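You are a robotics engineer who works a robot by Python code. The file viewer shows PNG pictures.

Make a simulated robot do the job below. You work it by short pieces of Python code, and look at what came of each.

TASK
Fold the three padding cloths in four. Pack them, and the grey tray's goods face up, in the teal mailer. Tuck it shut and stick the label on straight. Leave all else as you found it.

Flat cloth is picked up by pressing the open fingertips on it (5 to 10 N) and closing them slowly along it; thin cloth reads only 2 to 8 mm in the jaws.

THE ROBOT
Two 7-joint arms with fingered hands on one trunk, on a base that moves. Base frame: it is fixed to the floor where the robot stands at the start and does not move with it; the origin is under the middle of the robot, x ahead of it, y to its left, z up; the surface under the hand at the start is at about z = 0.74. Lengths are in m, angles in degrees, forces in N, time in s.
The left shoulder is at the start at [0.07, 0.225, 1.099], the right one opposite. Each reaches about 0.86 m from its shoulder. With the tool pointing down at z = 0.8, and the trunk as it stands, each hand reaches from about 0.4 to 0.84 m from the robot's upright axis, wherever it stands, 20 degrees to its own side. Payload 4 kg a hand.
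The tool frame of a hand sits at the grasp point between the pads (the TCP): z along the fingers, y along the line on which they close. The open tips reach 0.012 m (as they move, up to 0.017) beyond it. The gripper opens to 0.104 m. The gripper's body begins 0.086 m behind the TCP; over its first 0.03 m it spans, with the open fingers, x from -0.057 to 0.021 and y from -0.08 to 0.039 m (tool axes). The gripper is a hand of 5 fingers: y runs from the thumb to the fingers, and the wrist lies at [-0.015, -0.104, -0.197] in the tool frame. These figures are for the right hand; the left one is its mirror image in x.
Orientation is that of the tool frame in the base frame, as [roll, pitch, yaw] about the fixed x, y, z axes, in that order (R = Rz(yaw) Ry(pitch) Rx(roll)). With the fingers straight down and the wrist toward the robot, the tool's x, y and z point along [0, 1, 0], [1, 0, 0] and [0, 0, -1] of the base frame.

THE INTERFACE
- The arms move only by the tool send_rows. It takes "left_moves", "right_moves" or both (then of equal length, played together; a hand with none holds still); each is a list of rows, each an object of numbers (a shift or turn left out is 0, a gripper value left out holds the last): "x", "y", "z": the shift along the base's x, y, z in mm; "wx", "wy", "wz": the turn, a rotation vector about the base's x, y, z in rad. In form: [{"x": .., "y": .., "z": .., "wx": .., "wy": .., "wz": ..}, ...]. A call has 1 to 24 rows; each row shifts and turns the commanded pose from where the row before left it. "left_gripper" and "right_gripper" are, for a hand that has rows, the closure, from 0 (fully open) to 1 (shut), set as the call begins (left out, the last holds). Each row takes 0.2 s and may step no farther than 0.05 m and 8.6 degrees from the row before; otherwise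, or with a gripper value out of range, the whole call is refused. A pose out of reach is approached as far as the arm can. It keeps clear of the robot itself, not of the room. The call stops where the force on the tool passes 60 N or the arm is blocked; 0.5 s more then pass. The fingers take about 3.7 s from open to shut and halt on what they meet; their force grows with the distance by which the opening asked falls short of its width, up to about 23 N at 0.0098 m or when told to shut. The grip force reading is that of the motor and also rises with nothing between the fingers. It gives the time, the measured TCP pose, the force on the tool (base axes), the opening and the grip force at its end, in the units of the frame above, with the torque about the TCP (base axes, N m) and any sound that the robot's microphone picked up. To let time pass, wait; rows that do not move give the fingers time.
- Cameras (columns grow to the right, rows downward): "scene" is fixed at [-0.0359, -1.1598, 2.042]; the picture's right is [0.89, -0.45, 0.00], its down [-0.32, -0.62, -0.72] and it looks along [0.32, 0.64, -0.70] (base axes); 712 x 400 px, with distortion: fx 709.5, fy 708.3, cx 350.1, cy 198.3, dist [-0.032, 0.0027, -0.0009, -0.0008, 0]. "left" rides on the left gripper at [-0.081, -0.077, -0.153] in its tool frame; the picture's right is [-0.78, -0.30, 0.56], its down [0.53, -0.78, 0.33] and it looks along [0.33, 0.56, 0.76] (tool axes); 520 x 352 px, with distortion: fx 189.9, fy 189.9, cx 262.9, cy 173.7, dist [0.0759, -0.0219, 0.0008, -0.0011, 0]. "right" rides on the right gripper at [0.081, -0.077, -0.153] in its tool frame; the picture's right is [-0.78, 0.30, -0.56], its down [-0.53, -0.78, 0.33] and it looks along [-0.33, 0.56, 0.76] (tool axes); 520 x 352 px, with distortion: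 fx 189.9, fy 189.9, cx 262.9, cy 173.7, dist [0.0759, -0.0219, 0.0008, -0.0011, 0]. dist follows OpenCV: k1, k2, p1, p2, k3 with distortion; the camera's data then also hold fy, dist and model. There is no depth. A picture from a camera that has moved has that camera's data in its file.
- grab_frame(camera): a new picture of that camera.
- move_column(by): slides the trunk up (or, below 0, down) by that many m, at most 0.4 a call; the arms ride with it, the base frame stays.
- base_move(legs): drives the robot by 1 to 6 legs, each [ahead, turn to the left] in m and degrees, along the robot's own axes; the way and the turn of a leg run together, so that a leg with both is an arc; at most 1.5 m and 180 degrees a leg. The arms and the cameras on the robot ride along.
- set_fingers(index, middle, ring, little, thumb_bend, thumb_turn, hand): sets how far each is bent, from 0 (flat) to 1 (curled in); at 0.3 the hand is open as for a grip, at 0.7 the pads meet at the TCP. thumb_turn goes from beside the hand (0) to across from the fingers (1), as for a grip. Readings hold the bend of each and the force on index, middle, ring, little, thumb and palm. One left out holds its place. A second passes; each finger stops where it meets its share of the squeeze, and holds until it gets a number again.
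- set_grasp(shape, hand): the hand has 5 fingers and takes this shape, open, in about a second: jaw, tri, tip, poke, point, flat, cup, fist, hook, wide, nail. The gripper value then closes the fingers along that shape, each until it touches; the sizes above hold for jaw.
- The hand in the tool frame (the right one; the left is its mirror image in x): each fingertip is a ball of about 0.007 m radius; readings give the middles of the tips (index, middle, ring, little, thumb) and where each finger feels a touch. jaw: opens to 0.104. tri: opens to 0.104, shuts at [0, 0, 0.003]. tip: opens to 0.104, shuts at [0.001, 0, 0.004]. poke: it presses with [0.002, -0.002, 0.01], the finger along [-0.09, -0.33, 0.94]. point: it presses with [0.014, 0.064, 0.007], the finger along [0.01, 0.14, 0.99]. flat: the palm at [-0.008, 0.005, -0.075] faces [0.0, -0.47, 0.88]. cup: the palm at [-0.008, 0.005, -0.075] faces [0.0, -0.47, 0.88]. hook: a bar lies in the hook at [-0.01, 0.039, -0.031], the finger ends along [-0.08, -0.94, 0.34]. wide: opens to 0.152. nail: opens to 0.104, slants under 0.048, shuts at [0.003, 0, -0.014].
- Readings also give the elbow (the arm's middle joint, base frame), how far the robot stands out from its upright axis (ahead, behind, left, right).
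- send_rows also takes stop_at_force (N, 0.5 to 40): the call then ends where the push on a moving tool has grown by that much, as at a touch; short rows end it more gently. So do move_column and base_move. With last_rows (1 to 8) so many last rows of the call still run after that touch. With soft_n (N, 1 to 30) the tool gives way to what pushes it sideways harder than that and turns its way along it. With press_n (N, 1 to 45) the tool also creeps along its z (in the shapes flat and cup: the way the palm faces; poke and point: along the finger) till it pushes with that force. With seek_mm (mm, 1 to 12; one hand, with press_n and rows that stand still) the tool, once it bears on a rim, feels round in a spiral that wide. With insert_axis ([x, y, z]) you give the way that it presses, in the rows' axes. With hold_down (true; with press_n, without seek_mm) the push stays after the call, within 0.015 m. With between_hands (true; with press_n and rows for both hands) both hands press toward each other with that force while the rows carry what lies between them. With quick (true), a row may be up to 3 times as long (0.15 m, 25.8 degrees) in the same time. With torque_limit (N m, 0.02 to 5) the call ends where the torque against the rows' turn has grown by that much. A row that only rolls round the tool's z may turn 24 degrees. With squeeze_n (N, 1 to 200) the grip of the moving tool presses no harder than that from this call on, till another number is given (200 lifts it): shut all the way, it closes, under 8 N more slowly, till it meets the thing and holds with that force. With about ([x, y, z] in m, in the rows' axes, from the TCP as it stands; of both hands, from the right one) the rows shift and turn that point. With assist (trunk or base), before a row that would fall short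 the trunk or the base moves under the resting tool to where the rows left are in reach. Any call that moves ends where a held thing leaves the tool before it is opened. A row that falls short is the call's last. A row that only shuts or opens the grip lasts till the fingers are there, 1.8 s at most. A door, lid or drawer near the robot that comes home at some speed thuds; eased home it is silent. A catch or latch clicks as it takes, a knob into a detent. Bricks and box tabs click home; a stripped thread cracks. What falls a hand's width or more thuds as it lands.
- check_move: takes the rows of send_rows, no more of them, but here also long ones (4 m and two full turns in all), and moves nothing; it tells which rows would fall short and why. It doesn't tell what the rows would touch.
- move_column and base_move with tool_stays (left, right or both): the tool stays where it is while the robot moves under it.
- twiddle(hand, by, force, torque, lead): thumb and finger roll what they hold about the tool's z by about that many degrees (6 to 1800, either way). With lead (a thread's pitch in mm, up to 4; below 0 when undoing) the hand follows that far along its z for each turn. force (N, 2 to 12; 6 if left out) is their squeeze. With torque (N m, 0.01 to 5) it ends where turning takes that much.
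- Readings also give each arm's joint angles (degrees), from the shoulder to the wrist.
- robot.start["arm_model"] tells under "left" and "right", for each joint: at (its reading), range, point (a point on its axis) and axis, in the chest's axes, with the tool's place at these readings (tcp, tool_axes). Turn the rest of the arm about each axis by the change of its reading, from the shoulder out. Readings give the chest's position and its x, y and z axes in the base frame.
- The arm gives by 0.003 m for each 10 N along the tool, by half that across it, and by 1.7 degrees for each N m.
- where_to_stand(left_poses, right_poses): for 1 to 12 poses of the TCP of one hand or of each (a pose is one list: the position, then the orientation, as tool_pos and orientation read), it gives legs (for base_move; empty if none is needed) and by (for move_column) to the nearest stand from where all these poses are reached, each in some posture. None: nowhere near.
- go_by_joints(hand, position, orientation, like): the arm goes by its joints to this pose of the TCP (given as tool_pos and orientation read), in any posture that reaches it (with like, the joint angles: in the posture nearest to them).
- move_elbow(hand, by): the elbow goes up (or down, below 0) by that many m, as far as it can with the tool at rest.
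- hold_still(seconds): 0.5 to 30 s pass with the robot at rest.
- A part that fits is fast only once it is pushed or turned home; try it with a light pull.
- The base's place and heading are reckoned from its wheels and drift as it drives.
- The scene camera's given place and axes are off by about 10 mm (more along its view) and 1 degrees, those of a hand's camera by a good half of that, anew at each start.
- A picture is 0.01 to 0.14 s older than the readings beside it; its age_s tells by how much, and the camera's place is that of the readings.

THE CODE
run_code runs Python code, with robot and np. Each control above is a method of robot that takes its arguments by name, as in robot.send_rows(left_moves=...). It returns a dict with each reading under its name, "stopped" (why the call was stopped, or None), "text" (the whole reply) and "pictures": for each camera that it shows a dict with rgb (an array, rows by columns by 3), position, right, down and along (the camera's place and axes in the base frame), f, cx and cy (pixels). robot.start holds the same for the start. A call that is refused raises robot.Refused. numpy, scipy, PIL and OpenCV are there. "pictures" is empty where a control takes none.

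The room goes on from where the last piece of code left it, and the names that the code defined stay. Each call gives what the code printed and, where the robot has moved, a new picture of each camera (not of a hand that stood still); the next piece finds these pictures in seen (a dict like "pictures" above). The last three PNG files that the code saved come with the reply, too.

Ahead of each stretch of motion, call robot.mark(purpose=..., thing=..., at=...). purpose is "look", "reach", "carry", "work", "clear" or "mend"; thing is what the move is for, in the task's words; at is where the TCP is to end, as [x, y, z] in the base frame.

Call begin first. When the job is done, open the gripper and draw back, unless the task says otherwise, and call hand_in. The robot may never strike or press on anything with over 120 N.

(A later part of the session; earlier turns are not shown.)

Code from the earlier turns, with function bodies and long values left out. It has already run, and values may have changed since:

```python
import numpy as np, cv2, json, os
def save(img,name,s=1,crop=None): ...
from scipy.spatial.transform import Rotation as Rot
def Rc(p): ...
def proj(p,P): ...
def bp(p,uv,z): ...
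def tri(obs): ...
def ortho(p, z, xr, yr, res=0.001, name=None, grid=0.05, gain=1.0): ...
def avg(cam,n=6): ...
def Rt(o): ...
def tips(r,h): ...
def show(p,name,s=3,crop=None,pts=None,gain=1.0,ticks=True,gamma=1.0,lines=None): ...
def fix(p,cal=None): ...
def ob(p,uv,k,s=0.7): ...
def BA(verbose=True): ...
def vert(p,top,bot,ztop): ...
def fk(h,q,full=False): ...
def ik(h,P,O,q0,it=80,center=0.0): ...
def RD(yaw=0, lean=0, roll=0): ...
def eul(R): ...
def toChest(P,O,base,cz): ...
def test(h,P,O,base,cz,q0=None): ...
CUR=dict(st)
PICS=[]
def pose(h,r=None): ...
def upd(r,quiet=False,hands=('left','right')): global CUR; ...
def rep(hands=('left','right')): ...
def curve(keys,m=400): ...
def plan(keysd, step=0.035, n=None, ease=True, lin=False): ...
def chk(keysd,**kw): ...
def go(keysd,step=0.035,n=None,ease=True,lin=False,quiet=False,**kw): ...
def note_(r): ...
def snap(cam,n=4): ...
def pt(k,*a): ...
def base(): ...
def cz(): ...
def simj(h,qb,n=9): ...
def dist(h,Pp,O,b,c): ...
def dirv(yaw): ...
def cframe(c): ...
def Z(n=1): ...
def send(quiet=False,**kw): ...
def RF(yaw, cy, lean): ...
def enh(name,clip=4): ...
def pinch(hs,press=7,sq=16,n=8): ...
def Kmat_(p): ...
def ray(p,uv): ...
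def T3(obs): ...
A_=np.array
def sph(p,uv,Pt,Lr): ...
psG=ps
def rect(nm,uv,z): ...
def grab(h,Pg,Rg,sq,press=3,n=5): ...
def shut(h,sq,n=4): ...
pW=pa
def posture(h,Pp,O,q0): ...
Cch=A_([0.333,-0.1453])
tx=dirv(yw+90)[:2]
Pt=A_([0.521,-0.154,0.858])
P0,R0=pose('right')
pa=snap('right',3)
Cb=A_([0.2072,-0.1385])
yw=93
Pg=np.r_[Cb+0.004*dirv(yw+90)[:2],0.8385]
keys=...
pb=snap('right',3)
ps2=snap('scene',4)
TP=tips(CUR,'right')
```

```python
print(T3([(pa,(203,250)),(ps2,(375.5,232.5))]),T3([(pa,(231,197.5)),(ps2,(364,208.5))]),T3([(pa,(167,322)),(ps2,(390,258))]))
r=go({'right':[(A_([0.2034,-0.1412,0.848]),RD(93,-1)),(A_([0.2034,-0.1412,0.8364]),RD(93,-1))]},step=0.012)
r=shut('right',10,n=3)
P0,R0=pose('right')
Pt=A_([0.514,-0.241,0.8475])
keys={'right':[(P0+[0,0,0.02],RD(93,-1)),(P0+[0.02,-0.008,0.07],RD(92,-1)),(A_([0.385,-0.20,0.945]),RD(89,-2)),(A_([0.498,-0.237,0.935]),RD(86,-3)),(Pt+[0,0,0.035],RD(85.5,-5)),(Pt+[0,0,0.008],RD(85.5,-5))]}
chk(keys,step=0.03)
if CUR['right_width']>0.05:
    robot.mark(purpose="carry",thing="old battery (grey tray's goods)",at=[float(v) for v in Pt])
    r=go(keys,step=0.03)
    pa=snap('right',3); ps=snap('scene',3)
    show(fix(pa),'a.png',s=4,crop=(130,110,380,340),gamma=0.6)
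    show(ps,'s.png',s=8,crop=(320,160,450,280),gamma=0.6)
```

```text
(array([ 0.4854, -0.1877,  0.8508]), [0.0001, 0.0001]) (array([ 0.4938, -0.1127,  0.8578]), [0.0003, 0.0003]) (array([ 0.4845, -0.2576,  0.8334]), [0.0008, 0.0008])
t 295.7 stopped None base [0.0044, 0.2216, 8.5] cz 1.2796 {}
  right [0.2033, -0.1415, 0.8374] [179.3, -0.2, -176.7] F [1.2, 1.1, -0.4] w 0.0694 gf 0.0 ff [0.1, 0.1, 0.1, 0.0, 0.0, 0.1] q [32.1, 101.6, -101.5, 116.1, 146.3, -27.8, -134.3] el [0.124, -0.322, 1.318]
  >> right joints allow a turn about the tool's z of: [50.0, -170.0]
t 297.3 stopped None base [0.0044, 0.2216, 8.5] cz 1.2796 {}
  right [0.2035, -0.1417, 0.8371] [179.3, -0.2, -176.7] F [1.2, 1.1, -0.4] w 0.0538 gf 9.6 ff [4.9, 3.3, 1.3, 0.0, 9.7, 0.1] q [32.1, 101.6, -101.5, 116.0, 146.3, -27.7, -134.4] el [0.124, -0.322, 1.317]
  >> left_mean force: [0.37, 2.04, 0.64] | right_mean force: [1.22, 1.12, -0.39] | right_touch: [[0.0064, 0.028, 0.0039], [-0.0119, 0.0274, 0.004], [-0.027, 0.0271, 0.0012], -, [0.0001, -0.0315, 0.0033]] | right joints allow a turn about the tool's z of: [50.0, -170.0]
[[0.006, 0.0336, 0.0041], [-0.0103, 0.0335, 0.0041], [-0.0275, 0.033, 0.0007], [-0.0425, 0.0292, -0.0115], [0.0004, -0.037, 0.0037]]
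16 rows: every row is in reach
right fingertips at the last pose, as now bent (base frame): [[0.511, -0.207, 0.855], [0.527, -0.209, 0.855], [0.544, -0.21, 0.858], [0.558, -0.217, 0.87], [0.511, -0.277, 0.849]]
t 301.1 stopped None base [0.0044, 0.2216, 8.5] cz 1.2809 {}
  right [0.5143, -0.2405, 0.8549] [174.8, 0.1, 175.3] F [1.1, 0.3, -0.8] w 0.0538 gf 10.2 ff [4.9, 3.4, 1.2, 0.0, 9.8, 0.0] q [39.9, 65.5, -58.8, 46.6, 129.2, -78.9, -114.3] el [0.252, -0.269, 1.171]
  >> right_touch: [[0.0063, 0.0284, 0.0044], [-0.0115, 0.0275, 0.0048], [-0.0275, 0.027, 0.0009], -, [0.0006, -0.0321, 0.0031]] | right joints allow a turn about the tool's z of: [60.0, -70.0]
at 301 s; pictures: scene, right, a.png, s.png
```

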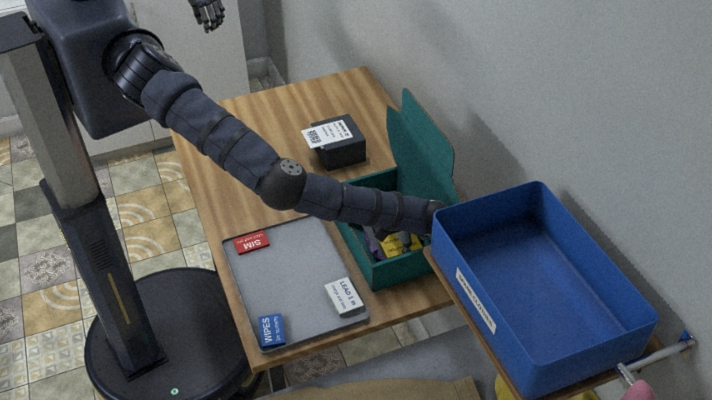

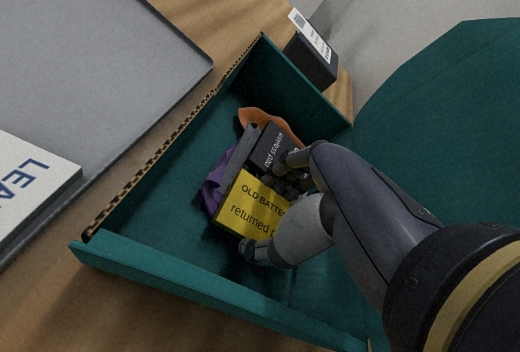

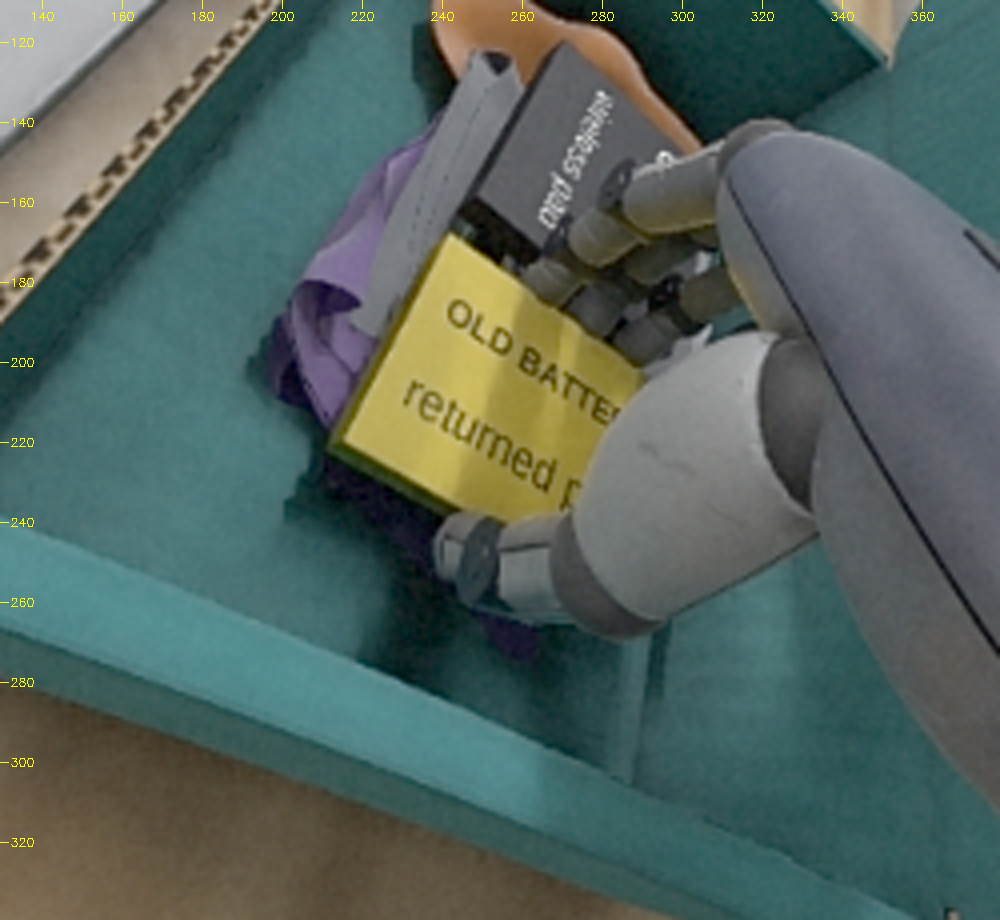

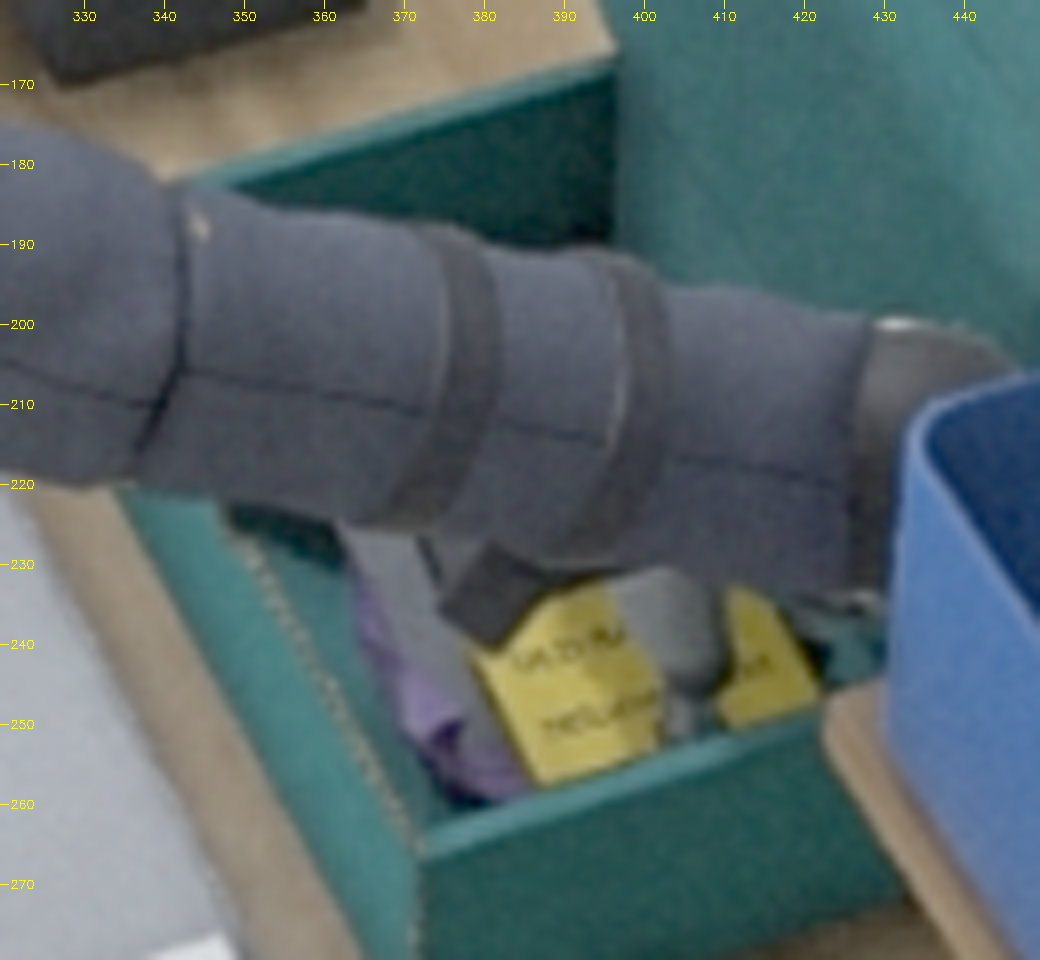

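```python
r=send(right_moves=[dict(z=-4),dict(z=-3),dict(z=-1)])
P0,R0=pose('right')
robot.mark(purpose="clear",thing="old battery (grey tray's goods)",at=[0.495,-0.24,0.945])
send(True,right_moves=Z(3),right_gripper=0.375)
r=go({'right':[(P0+[0,0,0.04],RD(85.5,-4)),(A_([0.495,-0.24,0.945]),RD(86,2))]},step=0.03)
pa=snap('right',3)
show(fix(pa),'a.png',s=4,crop=(130,110,340,330),gamma=0.6)
Cl=A_([0.3435,-0.3046]); yw=90.3
Pg=np.r_[Cl+0.008*dirv(yw+90)[:2],0.8385]
keys={'right':[(A_([0.40,-0.275,0.95]),RD(88,2)),(A_([0.343,-0.301,0.905]),RD(90,0)),(np.r_[Pg[:2],0.862],RD(yw,-1))]}
chk(keys,step=0.035)
robot.mark(purpose="reach",thing="lead (grey tray's goods)",at=[float(Pg[0]),float(Pg[1]),0.837])
r=go(keys,step=0.035,right_gripper=0.09)
pb=snap('right',3); ps2=snap('scene',4)
TP=tips(CUR,'right'); print(np.round(TP,4))
show(fix(pb),'b.png',s=4,crop=(130,110,360,330),gamma=0.7,pts=[np.r_[t[:2],0.832] for t in TP])
show(ps2,'s.png',s=8,crop=(320,160,450,280),gamma=0.6)
```

```text
t 301.7 stopped None base [0.0044, 0.2216, 8.5] cz 1.281 {}
  right [0.5142, -0.2412, 0.8504] [174.7, 0.2, 175.2] F [1.0, -0.5, 2.6] w 0.0538 gf 10.0 ff [5.0, 6.7, 1.2, 0.0, 10.0, 0.1] q [39.8, 64.6, -58.6, 45.1, 129.1, -79.2, -115.2] el [0.254, -0.266, 1.167]
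  >> right_touch: [[0.0066, 0.0271, 0.0038], [-0.0108, 0.0349, 0.0029], [-0.0267, 0.0274, 0.0022], -, [-0.0009, -0.032, 0.0032]] | right joints allow a turn about the tool's z of: [60.0, -60.0]
t 304.9 stopped None base [0.0044, 0.2216, 8.5] cz 1.2808 {}
  right [0.4945, -0.2392, 0.9446] [-177.7, -0.2, 176.1] F [1.0, 1.0, -0.8] w 0.0659 gf 0.1 ff [0.0, 0.1, 0.0, 0.0, 0.1, 0.1] q [41.4, 80.3, -56.7, 71.8, 123.5, -75.8, -98.1] el [0.207, -0.305, 1.234]
  >> right joints allow a turn about the tool's z of: [60.0, -100.0]
8 rows: every row is in reach
right fingertips at the last pose, as now bent (base frame): [[0.33, -0.265, 0.859], [0.347, -0.265, 0.859], [0.364, -0.265, 0.862], [0.378, -0.264, 0.875], [0.336, -0.346, 0.858]]
t 307.0 stopped None base [0.0044, 0.2216, 8.5] cz 1.2804 {}
  right [0.3361, -0.3056, 0.8618] [178.9, 0.2, -179.8] F [0.8, -0.3, -0.8] w 0.0954 gf 0.0 ff [0.0, 0.1, 0.1, 0.1, 0.0, 0.0] q [29.5, 93.2, -81.0, 74.0, 152.7, -64.3, -135.8] el [0.156, -0.32, 1.281]
  >> right joints allow a turn about the tool's z of: [110.0, -80.0]
[[ 0.3298 -0.2514  0.859 ]
 [ 0.3461 -0.2505  0.8585]
 [ 0.3644 -0.2507  0.8627]
 [ 0.3784 -0.2514  0.8798]
 [ 0.337  -0.3608  0.8574]]
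at 307 s; pictures: scene, right, a.png, b.png, s.png
```

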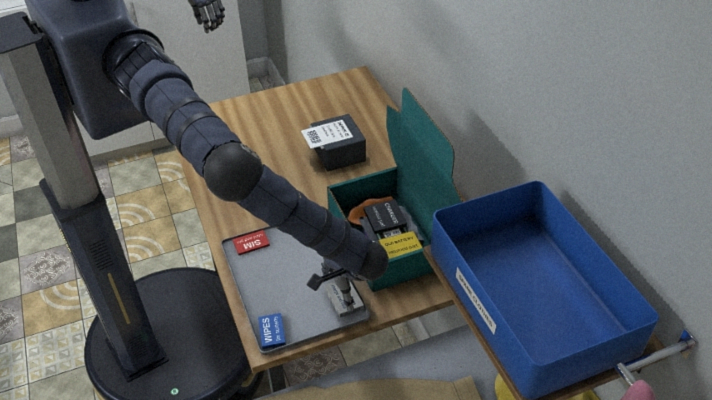

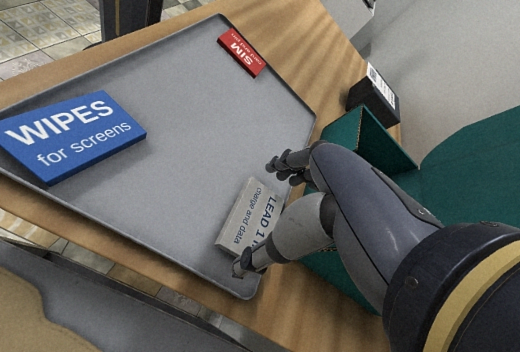

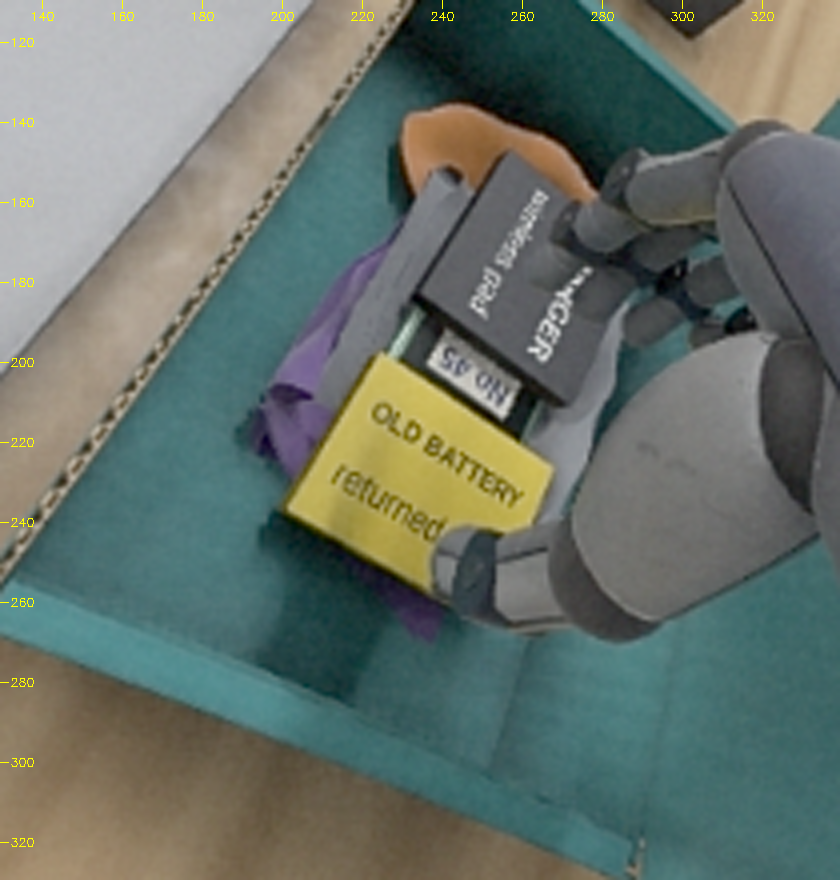

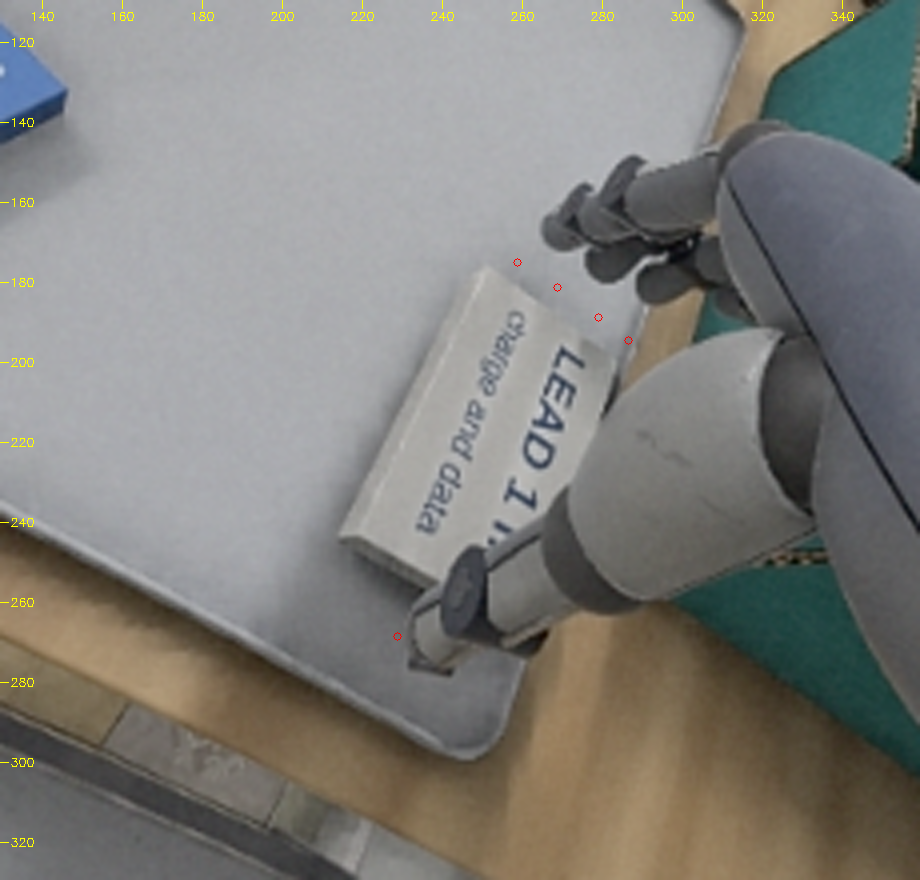

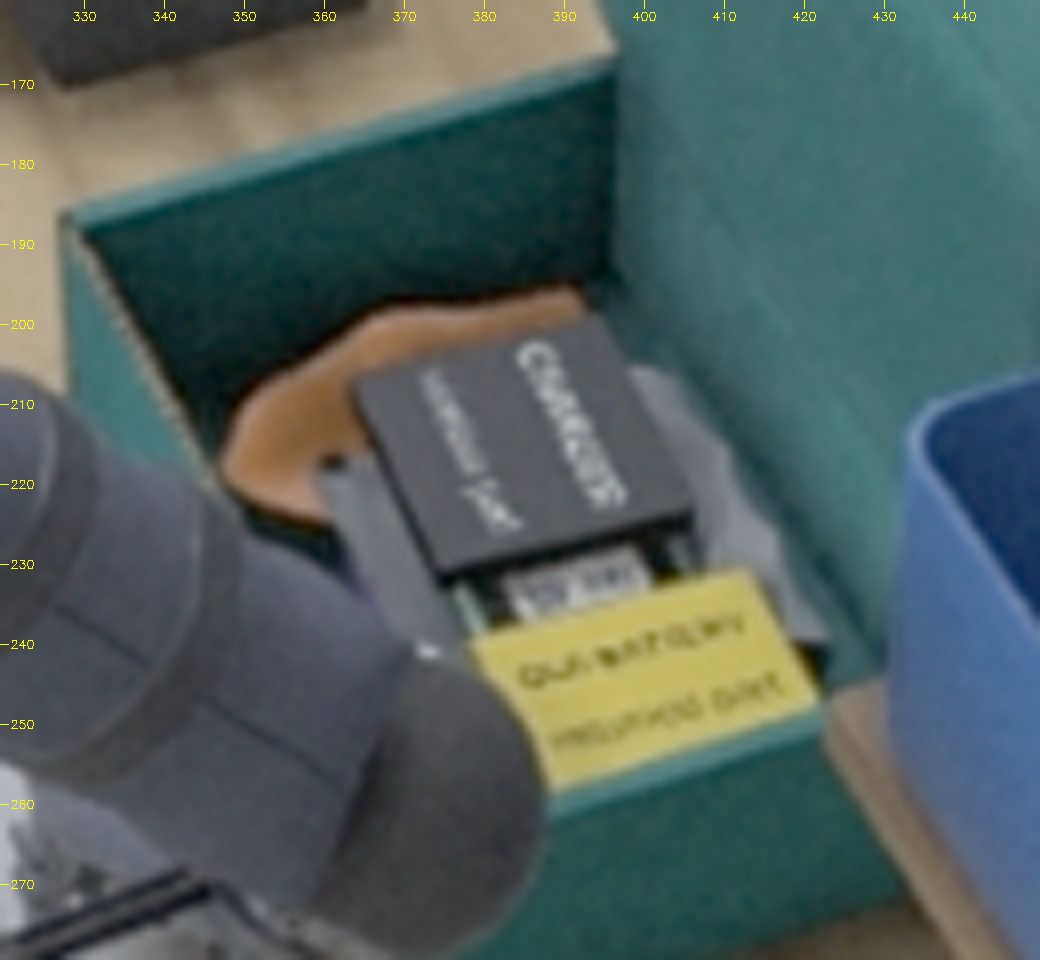

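```python
pWp=pb
c1=T3([(pa,(234.5,181.5)),(ps2,(374.3,230.3))]);c2=T3([(pa,(257,147)),(ps2,(363.3,206.3))]);c3=T3([(pa,(272,208)),(ps2,(406,223))]); print(c1,c2,c3)
print(T3([(pa,(225,198)),(ps2,(378,239.5))]),T3([(pa,(267.5,226)),(ps2,(413,230.7))]))
Cc=(c2[0]+c3[0])/2; print('charger centre',Cc)
r=go({'right':[(A_([0.3357,-0.3042,0.848]),RD(90.3,-1)),(A_([0.3357,-0.3042,0.8366]),RD(90.3,-1))]},step=0.012)
r=shut('right',7,n=3)
P0,R0=pose('right')
Pt=A_([Cc[0]-0.008,Cc[1]-0.002,Cc[2]+0.0125])
keys={'right':[(P0+[0,0,0.02],RD(90.3,-1)),(P0+[0.008,0.012,0.07],RD(90,-1)),(A_([0.41,-0.235,0.948]),RD(88,-2)),(A_([0.50,-0.165,0.94]),RD(86,-4)),(Pt+[0,0,0.03],RD(85.5,-6)),(Pt+[0,0,0.006],RD(85.5,-6))]}
chk(keys,step=0.03)
if CUR['right_width']>0.07:
    robot.mark(purpose="carry",thing="lead (grey tray's goods)",at=[float(v) for v in Pt])
    r=go(keys,step=0.03)
    pa=snap('right',3); ps=snap('scene',3)
    show(fix(pa),'a.png',s=4,crop=(130,110,380,340),gamma=0.6)
show(fix(pWp),'w.png',s=6,crop=(0,60,170,220),gamma=0.7)
```

```text
(array([ 0.4825, -0.1849,  0.8567]), [0.0011, 0.0011]) (array([ 0.4884, -0.1209,  0.8749]), [0.0001, 0.0001]) (array([ 0.5662, -0.1859,  0.841 ]), [0.0007, 0.0007])
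(array([ 0.4781, -0.2136,  0.8559]), [0.0001, 0.0001]) (array([ 0.5654, -0.2186,  0.8452]), [0.0015, 0.0015])
charger centre [ 0.5273  -0.1534   0.85795]
t 308.1 stopped None base [0.0044, 0.2216, 8.5] cz 1.2804 {}
  right [0.3357, -0.3036, 0.8368] [178.9, 0.1, -179.9] F [0.3, -0.4, -0.9] w 0.0954 gf 0.0 ff [0.1, 0.1, 0.1, 0.1, 0.1, 0.1] q [28.3, 89.8, -82.0, 70.9, 153.8, -63.1, -137.8] el [0.165, -0.318, 1.263]
  >> right joints allow a turn about the tool's z of: [10.0, -80.0]
t 309.6 stopped None base [0.0044, 0.2216, 8.5] cz 1.2804 {}
  right [0.3359, -0.3036, 0.8369] [178.9, 0.1, -179.8] F [0.2, -0.4, -0.8] w 0.0826 gf 7.2 ff [3.7, 1.2, 1.8, 0.1, 6.7, 0.0] q [28.3, 89.8, -82.0, 71.0, 153.7, -63.0, -137.8] el [0.165, -0.318, 1.264]
  >> left_mean force: [0.91, -0.61, 0.09] | right_mean force: [0.26, -0.45, -0.81] | right_touch: [[0.006, 0.0422, 0.0039], [-0.0101, 0.0412, 0.0042], [-0.0276, 0.0404, -0.0001], -, [-0.0004, -0.0434, 0.0016]] | right joints allow a turn about the tool's z of: [10.0, -80.0]
[[0.0063, 0.0472, 0.004], [-0.0106, 0.0466, 0.0043], [-0.0282, 0.0449, -0.0008], [-0.0418, 0.0408, -0.012], [0.0018, -0.0483, 0.0048]]
13 rows: every row is in reach
right fingertips at the last pose, as now bent (base frame): [[0.516, -0.108, 0.878], [0.533, -0.109, 0.878], [0.55, -0.113, 0.881], [0.564, -0.119, 0.893], [0.514, -0.203, 0.868]]
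t 312.7 stopped None base [0.0044, 0.2216, 8.5] cz 1.2809 {}
  right [0.5185, -0.1549, 0.877] [173.9, -0.3, 175.5] F [-0.4, 0.9, -0.2] w 0.0826 gf 6.7 ff [3.6, 1.9, 0.1, 0.0, 5.3, 0.1] q [40.1, 69.6, -61.2, 67.8, 129.0, -67.9, -100.5] el [0.24, -0.28, 1.187]
  >> right_touch: [[0.0061, 0.0423, 0.0038], [-0.01, 0.0418, 0.0045], -, -, [0.0012, -0.0424, 0.002]] | right joints allow a turn about the tool's z of: [50.0, -100.0]
at 313 s; pictures: scene, right, a.png, w.png
```

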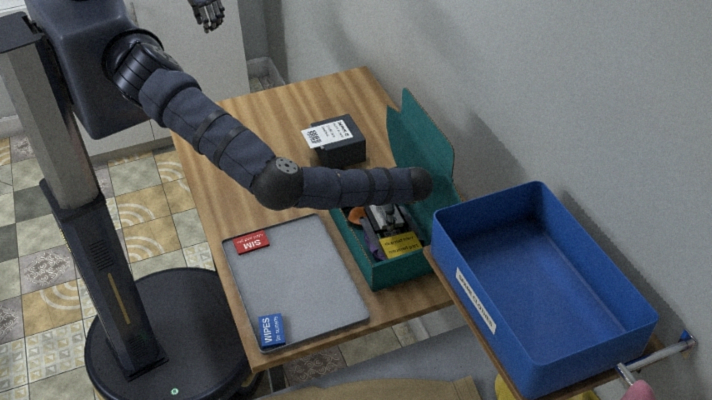

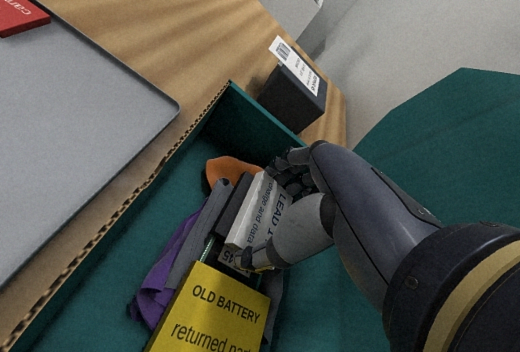

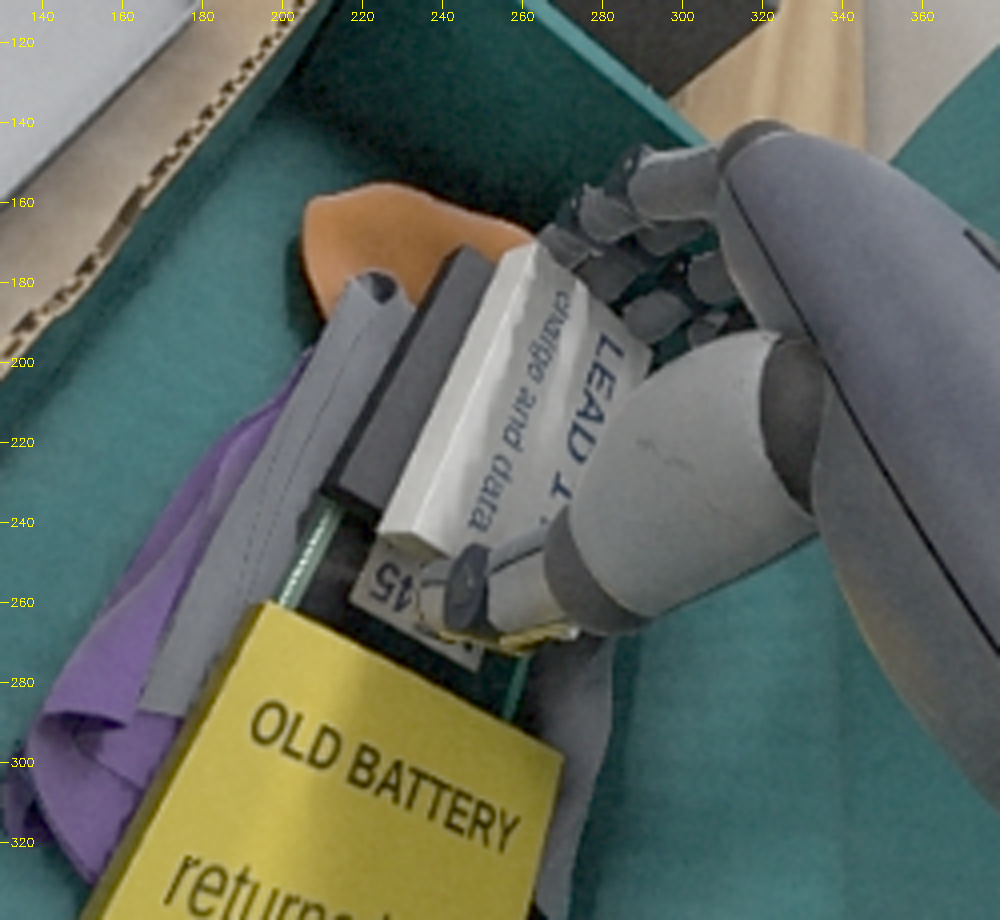

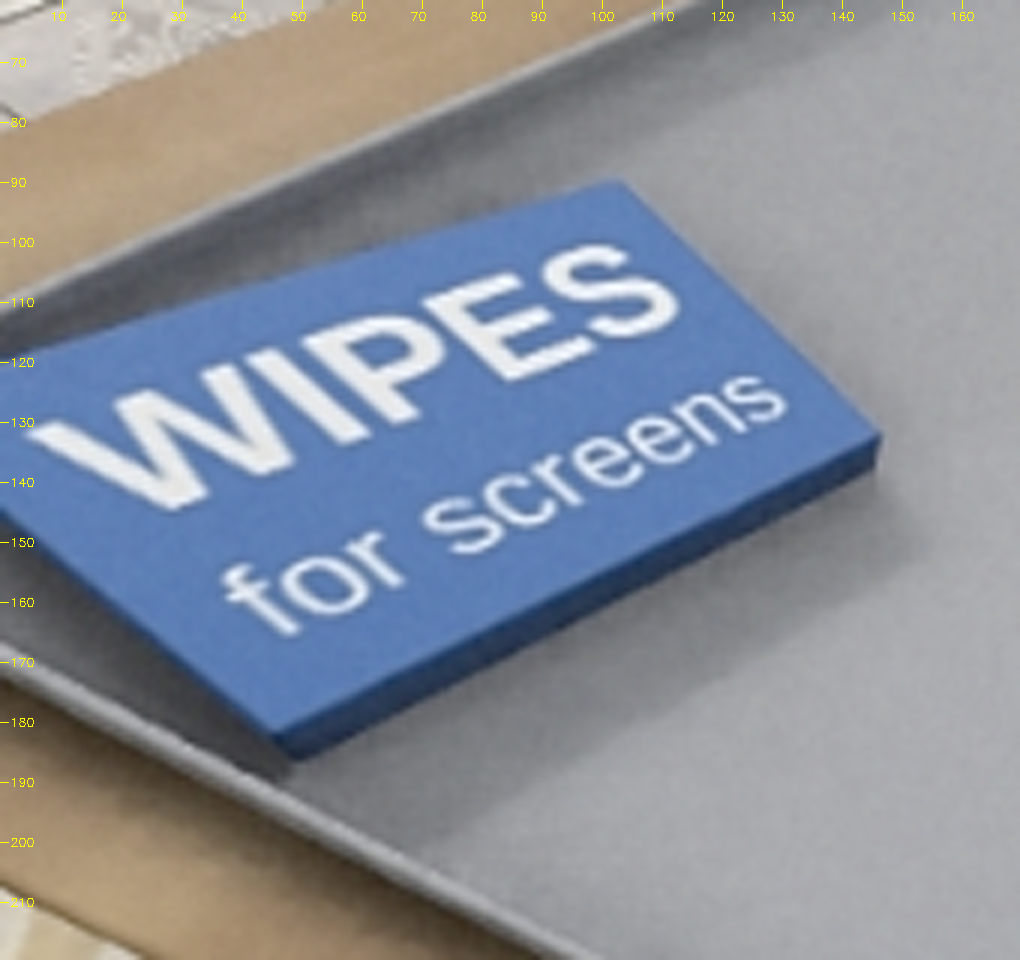

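```python
from scipy.optimize import least_squares
def fitpose(pts3,obs,X0,yaw0):
    # obs: list of (picture, index, uv)
    def res(v):
        R=Rot.from_euler('xyz',v[3:],degrees=True).as_matrix(); out=[]
        for p,i,uv in obs: out+=list(proj(fix(p),v[:3]+R@A_(pts3[i]))[0]-A_(uv))
        return out
    s=least_squares(res,np.r_[X0,0,0,yaw0],x_scale=[.001]*3+[1]*3); return s.x[:3].round(4),s.x[3:].round(1),np.round(np.sqrt(np.mean(s.fun**2)),2)
show(fix(pa),'a.png',s=9,crop=(200,155,310,270),gamma=0.6)
hx,hy,th=0.0275,0.0425,0.012
pts3=[(-hx,hy,0),(-hx,hy,-th),(-hx,-hy,0),(-hx,-hy,-th),(hx,hy,0)]
print(fitpose(pts3,[(pa,0,(263,169)),(pa,1,(256,172.5)),(pa,2,(232.5,242.5)),(pa,3,(224,243)),(pa,4,(291.5,197))],A_([0.526,-0.155,0.878]),-4.5))
print(CUR['right_tool_pos'])
pprev=[p for p in PICS if p['cam']=='right'][-3]
h=0.0393
print(fitpose([(-h,h,0),(-h,-h,0),(h,-h,0),(h,h,0)],[(pprev,1,(234.5,181.5)),(pprev,0,(257,147)),(pprev,2,(272,208)),(ps2,1,(374.3,230.3)),(ps2,0,(363.3,206.3)),(ps2,2,(406,223)),(ps2,3,(394,199)),(pa,0,(246,170.5)),(pa,1,(213,230))],A_([0.526,-0.15,0.855]),-4.5))
hx,hy=0.0425,0.03
print(fitpose([(-hx,hy,0),(hx,hy,0),(-hx,-hy,0)],[(pprev,0,(225,198)),(pprev,1,(267.5,226)),(pprev,2,(201,237)),(ps2,0,(378,239.5)),(ps2,1,(413,230.7)),(pa,0,(196,260)),(pa,1,(270.5,297.5))],A_([0.52,-0.243,0.847]),-4.5))
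```

```text
(array([ 0.5283, -0.155 ,  0.8715]), array([ 3.5, 10.9, -5.6]), np.float64(0.22))
[0.5185, -0.1549, 0.877]
(array([ 0.5295, -0.1478,  0.8513]), array([ 4.6,  0.1, -7.8]), np.float64(0.69))
(array([ 0.5188, -0.2447,  0.8447]), array([ 7.9,  2.7, -5.9]), np.float64(0.38))
at 313 s; pictures: a.png
```

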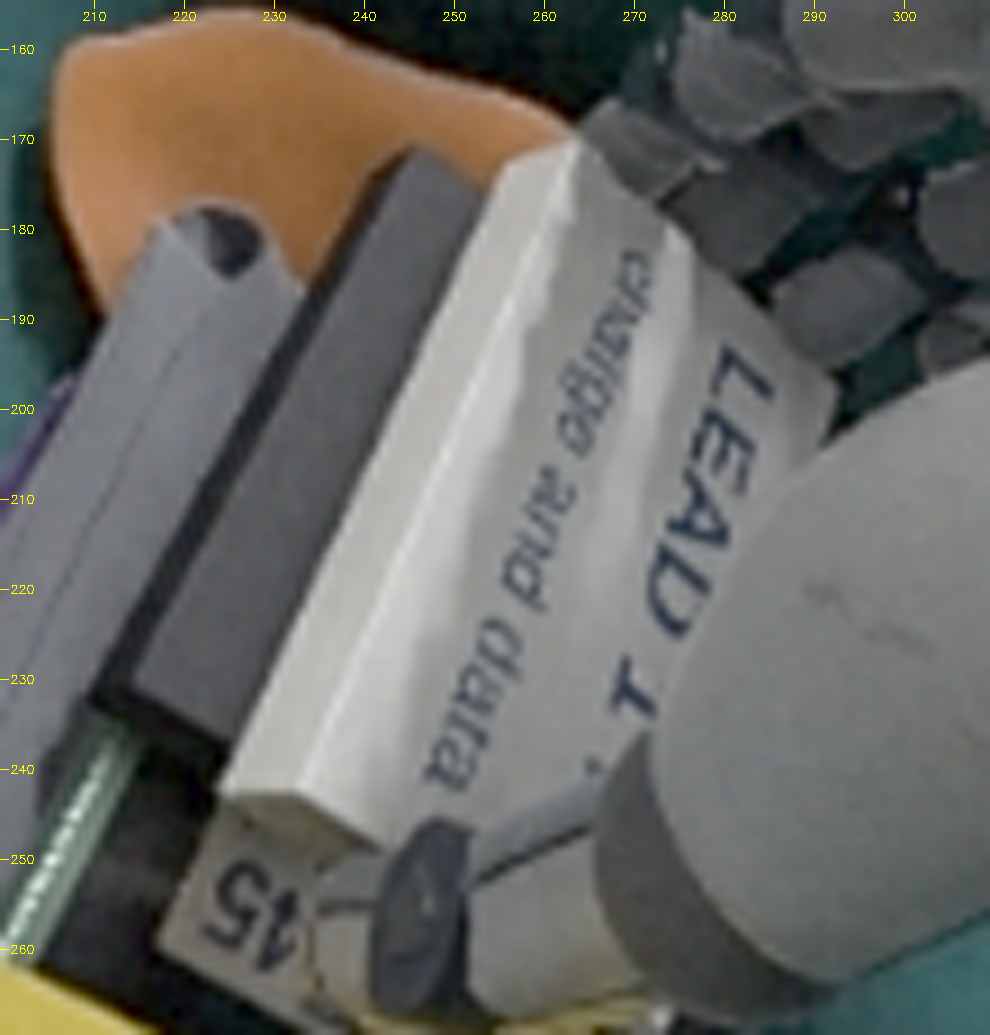

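```python
r=send(right_moves=[dict(z=-4,y=3),dict(z=-4,y=1),dict(z=-3),dict(z=-1)])
P0,R0=pose('right')
robot.mark(purpose="clear",thing="lead (grey tray's goods)",at=[0.495,-0.16,0.95])
send(True,right_moves=Z(3),right_gripper=0.11)
r=go({'right':[(P0+[0,0,0.04],RD(85.5,-6)),(A_([0.495,-0.16,0.95]),RD(82,-3))]},step=0.03)
pa=snap('right',3)
show(fix(pa),'a.png',s=4,crop=(130,130,340,350),gamma=0.6)
hx,hy=0.0237,0.0373
X,ang,e=fitpose([(-hx,hy,0),(hx,hy,0),(hx,-hy,0),(-hx,-hy,0)],[(pWp,0,(103.5,89.5)),(pWp,1,(146.5,132)),(pWp,2,(46,182)),(psG,0,(257.7,316.7)),(psG,1,(280.3,312.5)),(psG,2,(284.5,342)),(psG,3,(261.3,346))],A_([0.175,-0.316,0.833]),-15)
print(X,ang,e)
print('near rim',bp(fix(pWp),[(1,110),(50,87),(115,60)],0.835).round(4),'right rim',bp(fix(pWp),[(1,168),(50,193),(95,219)],0.835).round(4))
print('near rim (other view)',bp(fix(pW),[(1,291),(70,320),(140,349)],0.835).round(4))
_=ortho(fix(pWp),0.834,(0.12,0.24),(-0.38,-0.24),0.0002,'o.png',grid=0.01)
```

```text
t 313.7 stopped None base [0.0044, 0.2216, 8.5] cz 1.281 {}
  right [0.5188, -0.1509, 0.8673] [174.0, -0.1, 175.5] F [0.4, 1.5, 5.2] w 0.0826 gf 6.4 ff [4.2, 1.9, 3.0, 0.1, 5.6, 0.0] q [39.4, 68.5, -61.2, 67.1, 128.7, -67.0, -101.1] el [0.242, -0.278, 1.181]
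  >> right_touch: [[0.005, 0.0428, 0.0031], [-0.0099, 0.0416, 0.004], [-0.027, 0.04, 0.0053], -, [0.001, -0.0434, 0.0043]] | right joints allow a turn about the tool's z of: [50.0, -100.0]
t 317.7 stopped None base [0.0044, 0.2216, 8.5] cz 1.2809 {}
  right [0.4944, -0.16, 0.9465] [177.1, 0.0, 171.9] F [0.1, 0.4, 0.6] w 0.0912 gf 0.0 ff [0.1, 0.1, 0.0, 0.0, 0.0, 0.0] q [40.1, 81.8, -58.6, 84.7, 127.7, -64.3, -88.5] el [0.201, -0.307, 1.239]
  >> right joints allow a turn about the tool's z of: [50.0, -110.0]
[ 0.1753 -0.3152  0.8334] [  0.5   0.1 -15.5] 0.2
near rim [[ 0.1408 -0.3299  0.835 ]
 [ 0.143  -0.2974  0.835 ]
 [ 0.1487 -0.2391  0.835 ]] right rim [[ 0.1677 -0.361   0.835 ]
 [ 0.1951 -0.3628  0.835 ]
 [ 0.225  -0.3667  0.835 ]]
near rim (other view) [[ 0.1549 -0.1409  0.835 ]
 [ 0.1504 -0.188   0.835 ]
 [ 0.1445 -0.2454  0.835 ]]
at 318 s; pictures: scene, right, a.png, o.png
```

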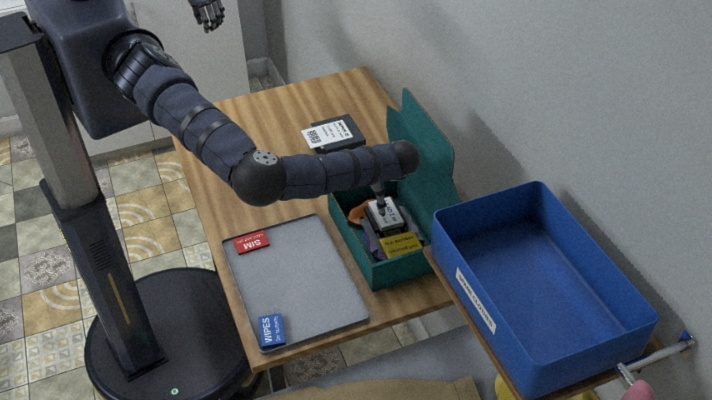

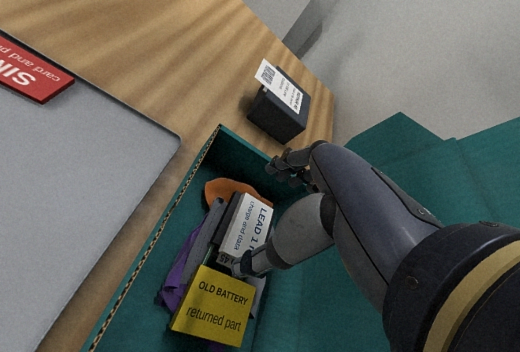

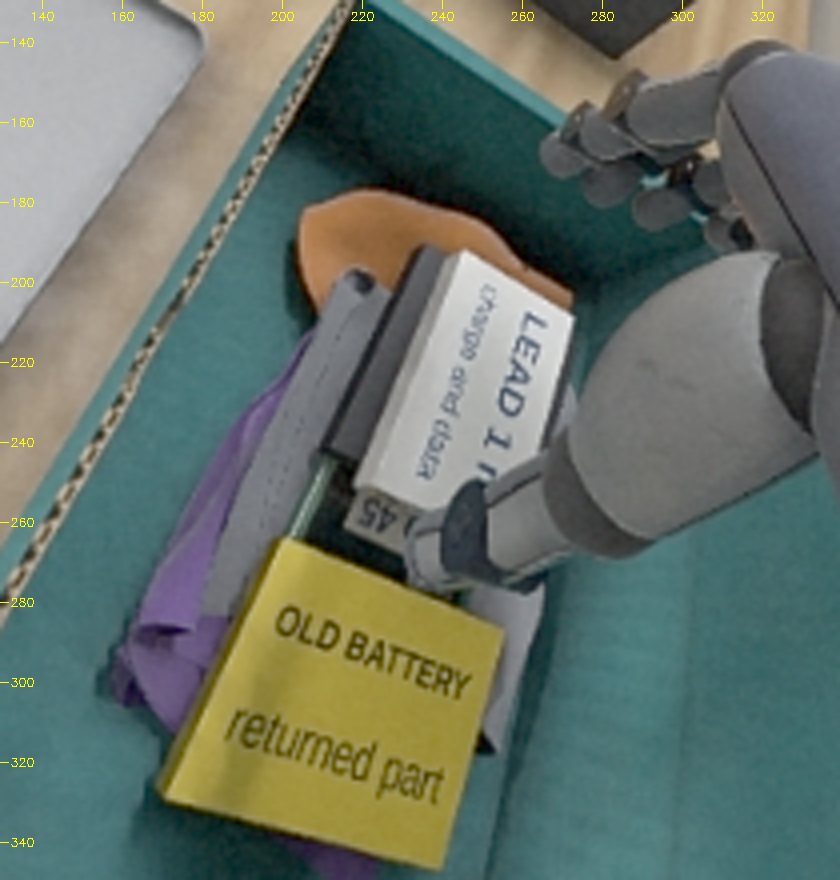

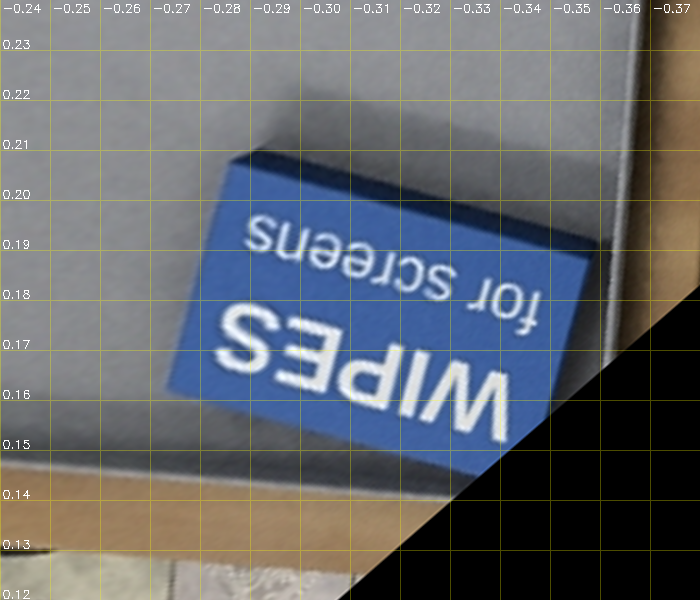

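```python
pLead=pa
Cw=A_([0.1753,-0.3152]); yw=-15.5; u_=dirv(yw)[:2]; v_=dirv(yw+90)[:2]
Pg=np.r_[Cw+0.0043*u_+0.024*v_,0.837]; Rw=RD(yw,-1.5,5); print(Pg)
keys={'right':[(A_([0.37,-0.215,0.955]),RD(50,-2,1)),(A_([0.225,-0.278,0.915]),RD(0,-1.5,4)),(np.r_[Pg[:2],0.858],Rw)]}
chk({'right':keys['right']+[(Pg,Rw)]},step=0.04)
robot.mark(purpose="reach",thing="wipes (grey tray's goods)",at=[float(v) for v in Pg])
r=go(keys,step=0.04,right_gripper=0.46)
pb=snap('right',4); ps2=snap('scene',4)
TP=tips(CUR,'right'); print(np.round(TP,4))
show(fix(pb),'b.png',s=6,crop=(170,140,330,310),gamma=0.7,pts=[np.r_[t[:2],0.832] for t in TP])
_=ortho(fix(pb),0.834,(0.12,0.24),(-0.38,-0.24),0.0002,'o.png',grid=0.01)
show(ps2,'s.png',s=8,crop=(320,160,450,280),gamma=0.6)
```

```text
[ 0.18585733 -0.29322199  0.837     ]
15 rows: every row is in reach
right fingertips at the last pose, as now bent (base frame): [[0.239, -0.301, 0.835], [0.234, -0.317, 0.833], [0.23, -0.334, 0.835], [0.222, -0.348, 0.85], [0.133, -0.278, 0.832]]
t 320.8 stopped None base [0.0044, 0.2216, 8.5] cz 1.2818 {}
  right [0.1857, -0.2929, 0.8575] [178.1, -5.2, 74.8] F [0.8, 0.9, -0.1] w 0.056 gf 0.1 ff [0.0, 0.0, 0.0, 0.0, 0.0, 0.1] q [83.9, 142.0, -140.4, 114.0, 143.1, -1.4, -69.8] el [-0.114, -0.241, 1.293]
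  >> right joints allow a turn about the tool's z of: [40.0, -190.0]
[[ 0.2215 -0.2959  0.8549]
 [ 0.2163 -0.3115  0.8533]
 [ 0.2125 -0.329   0.855 ]
 [ 0.2104 -0.3453  0.8663]
 [ 0.1511 -0.2828  0.8524]]
at 321 s; pictures: scene, right, b.png, o.png, s.png
```

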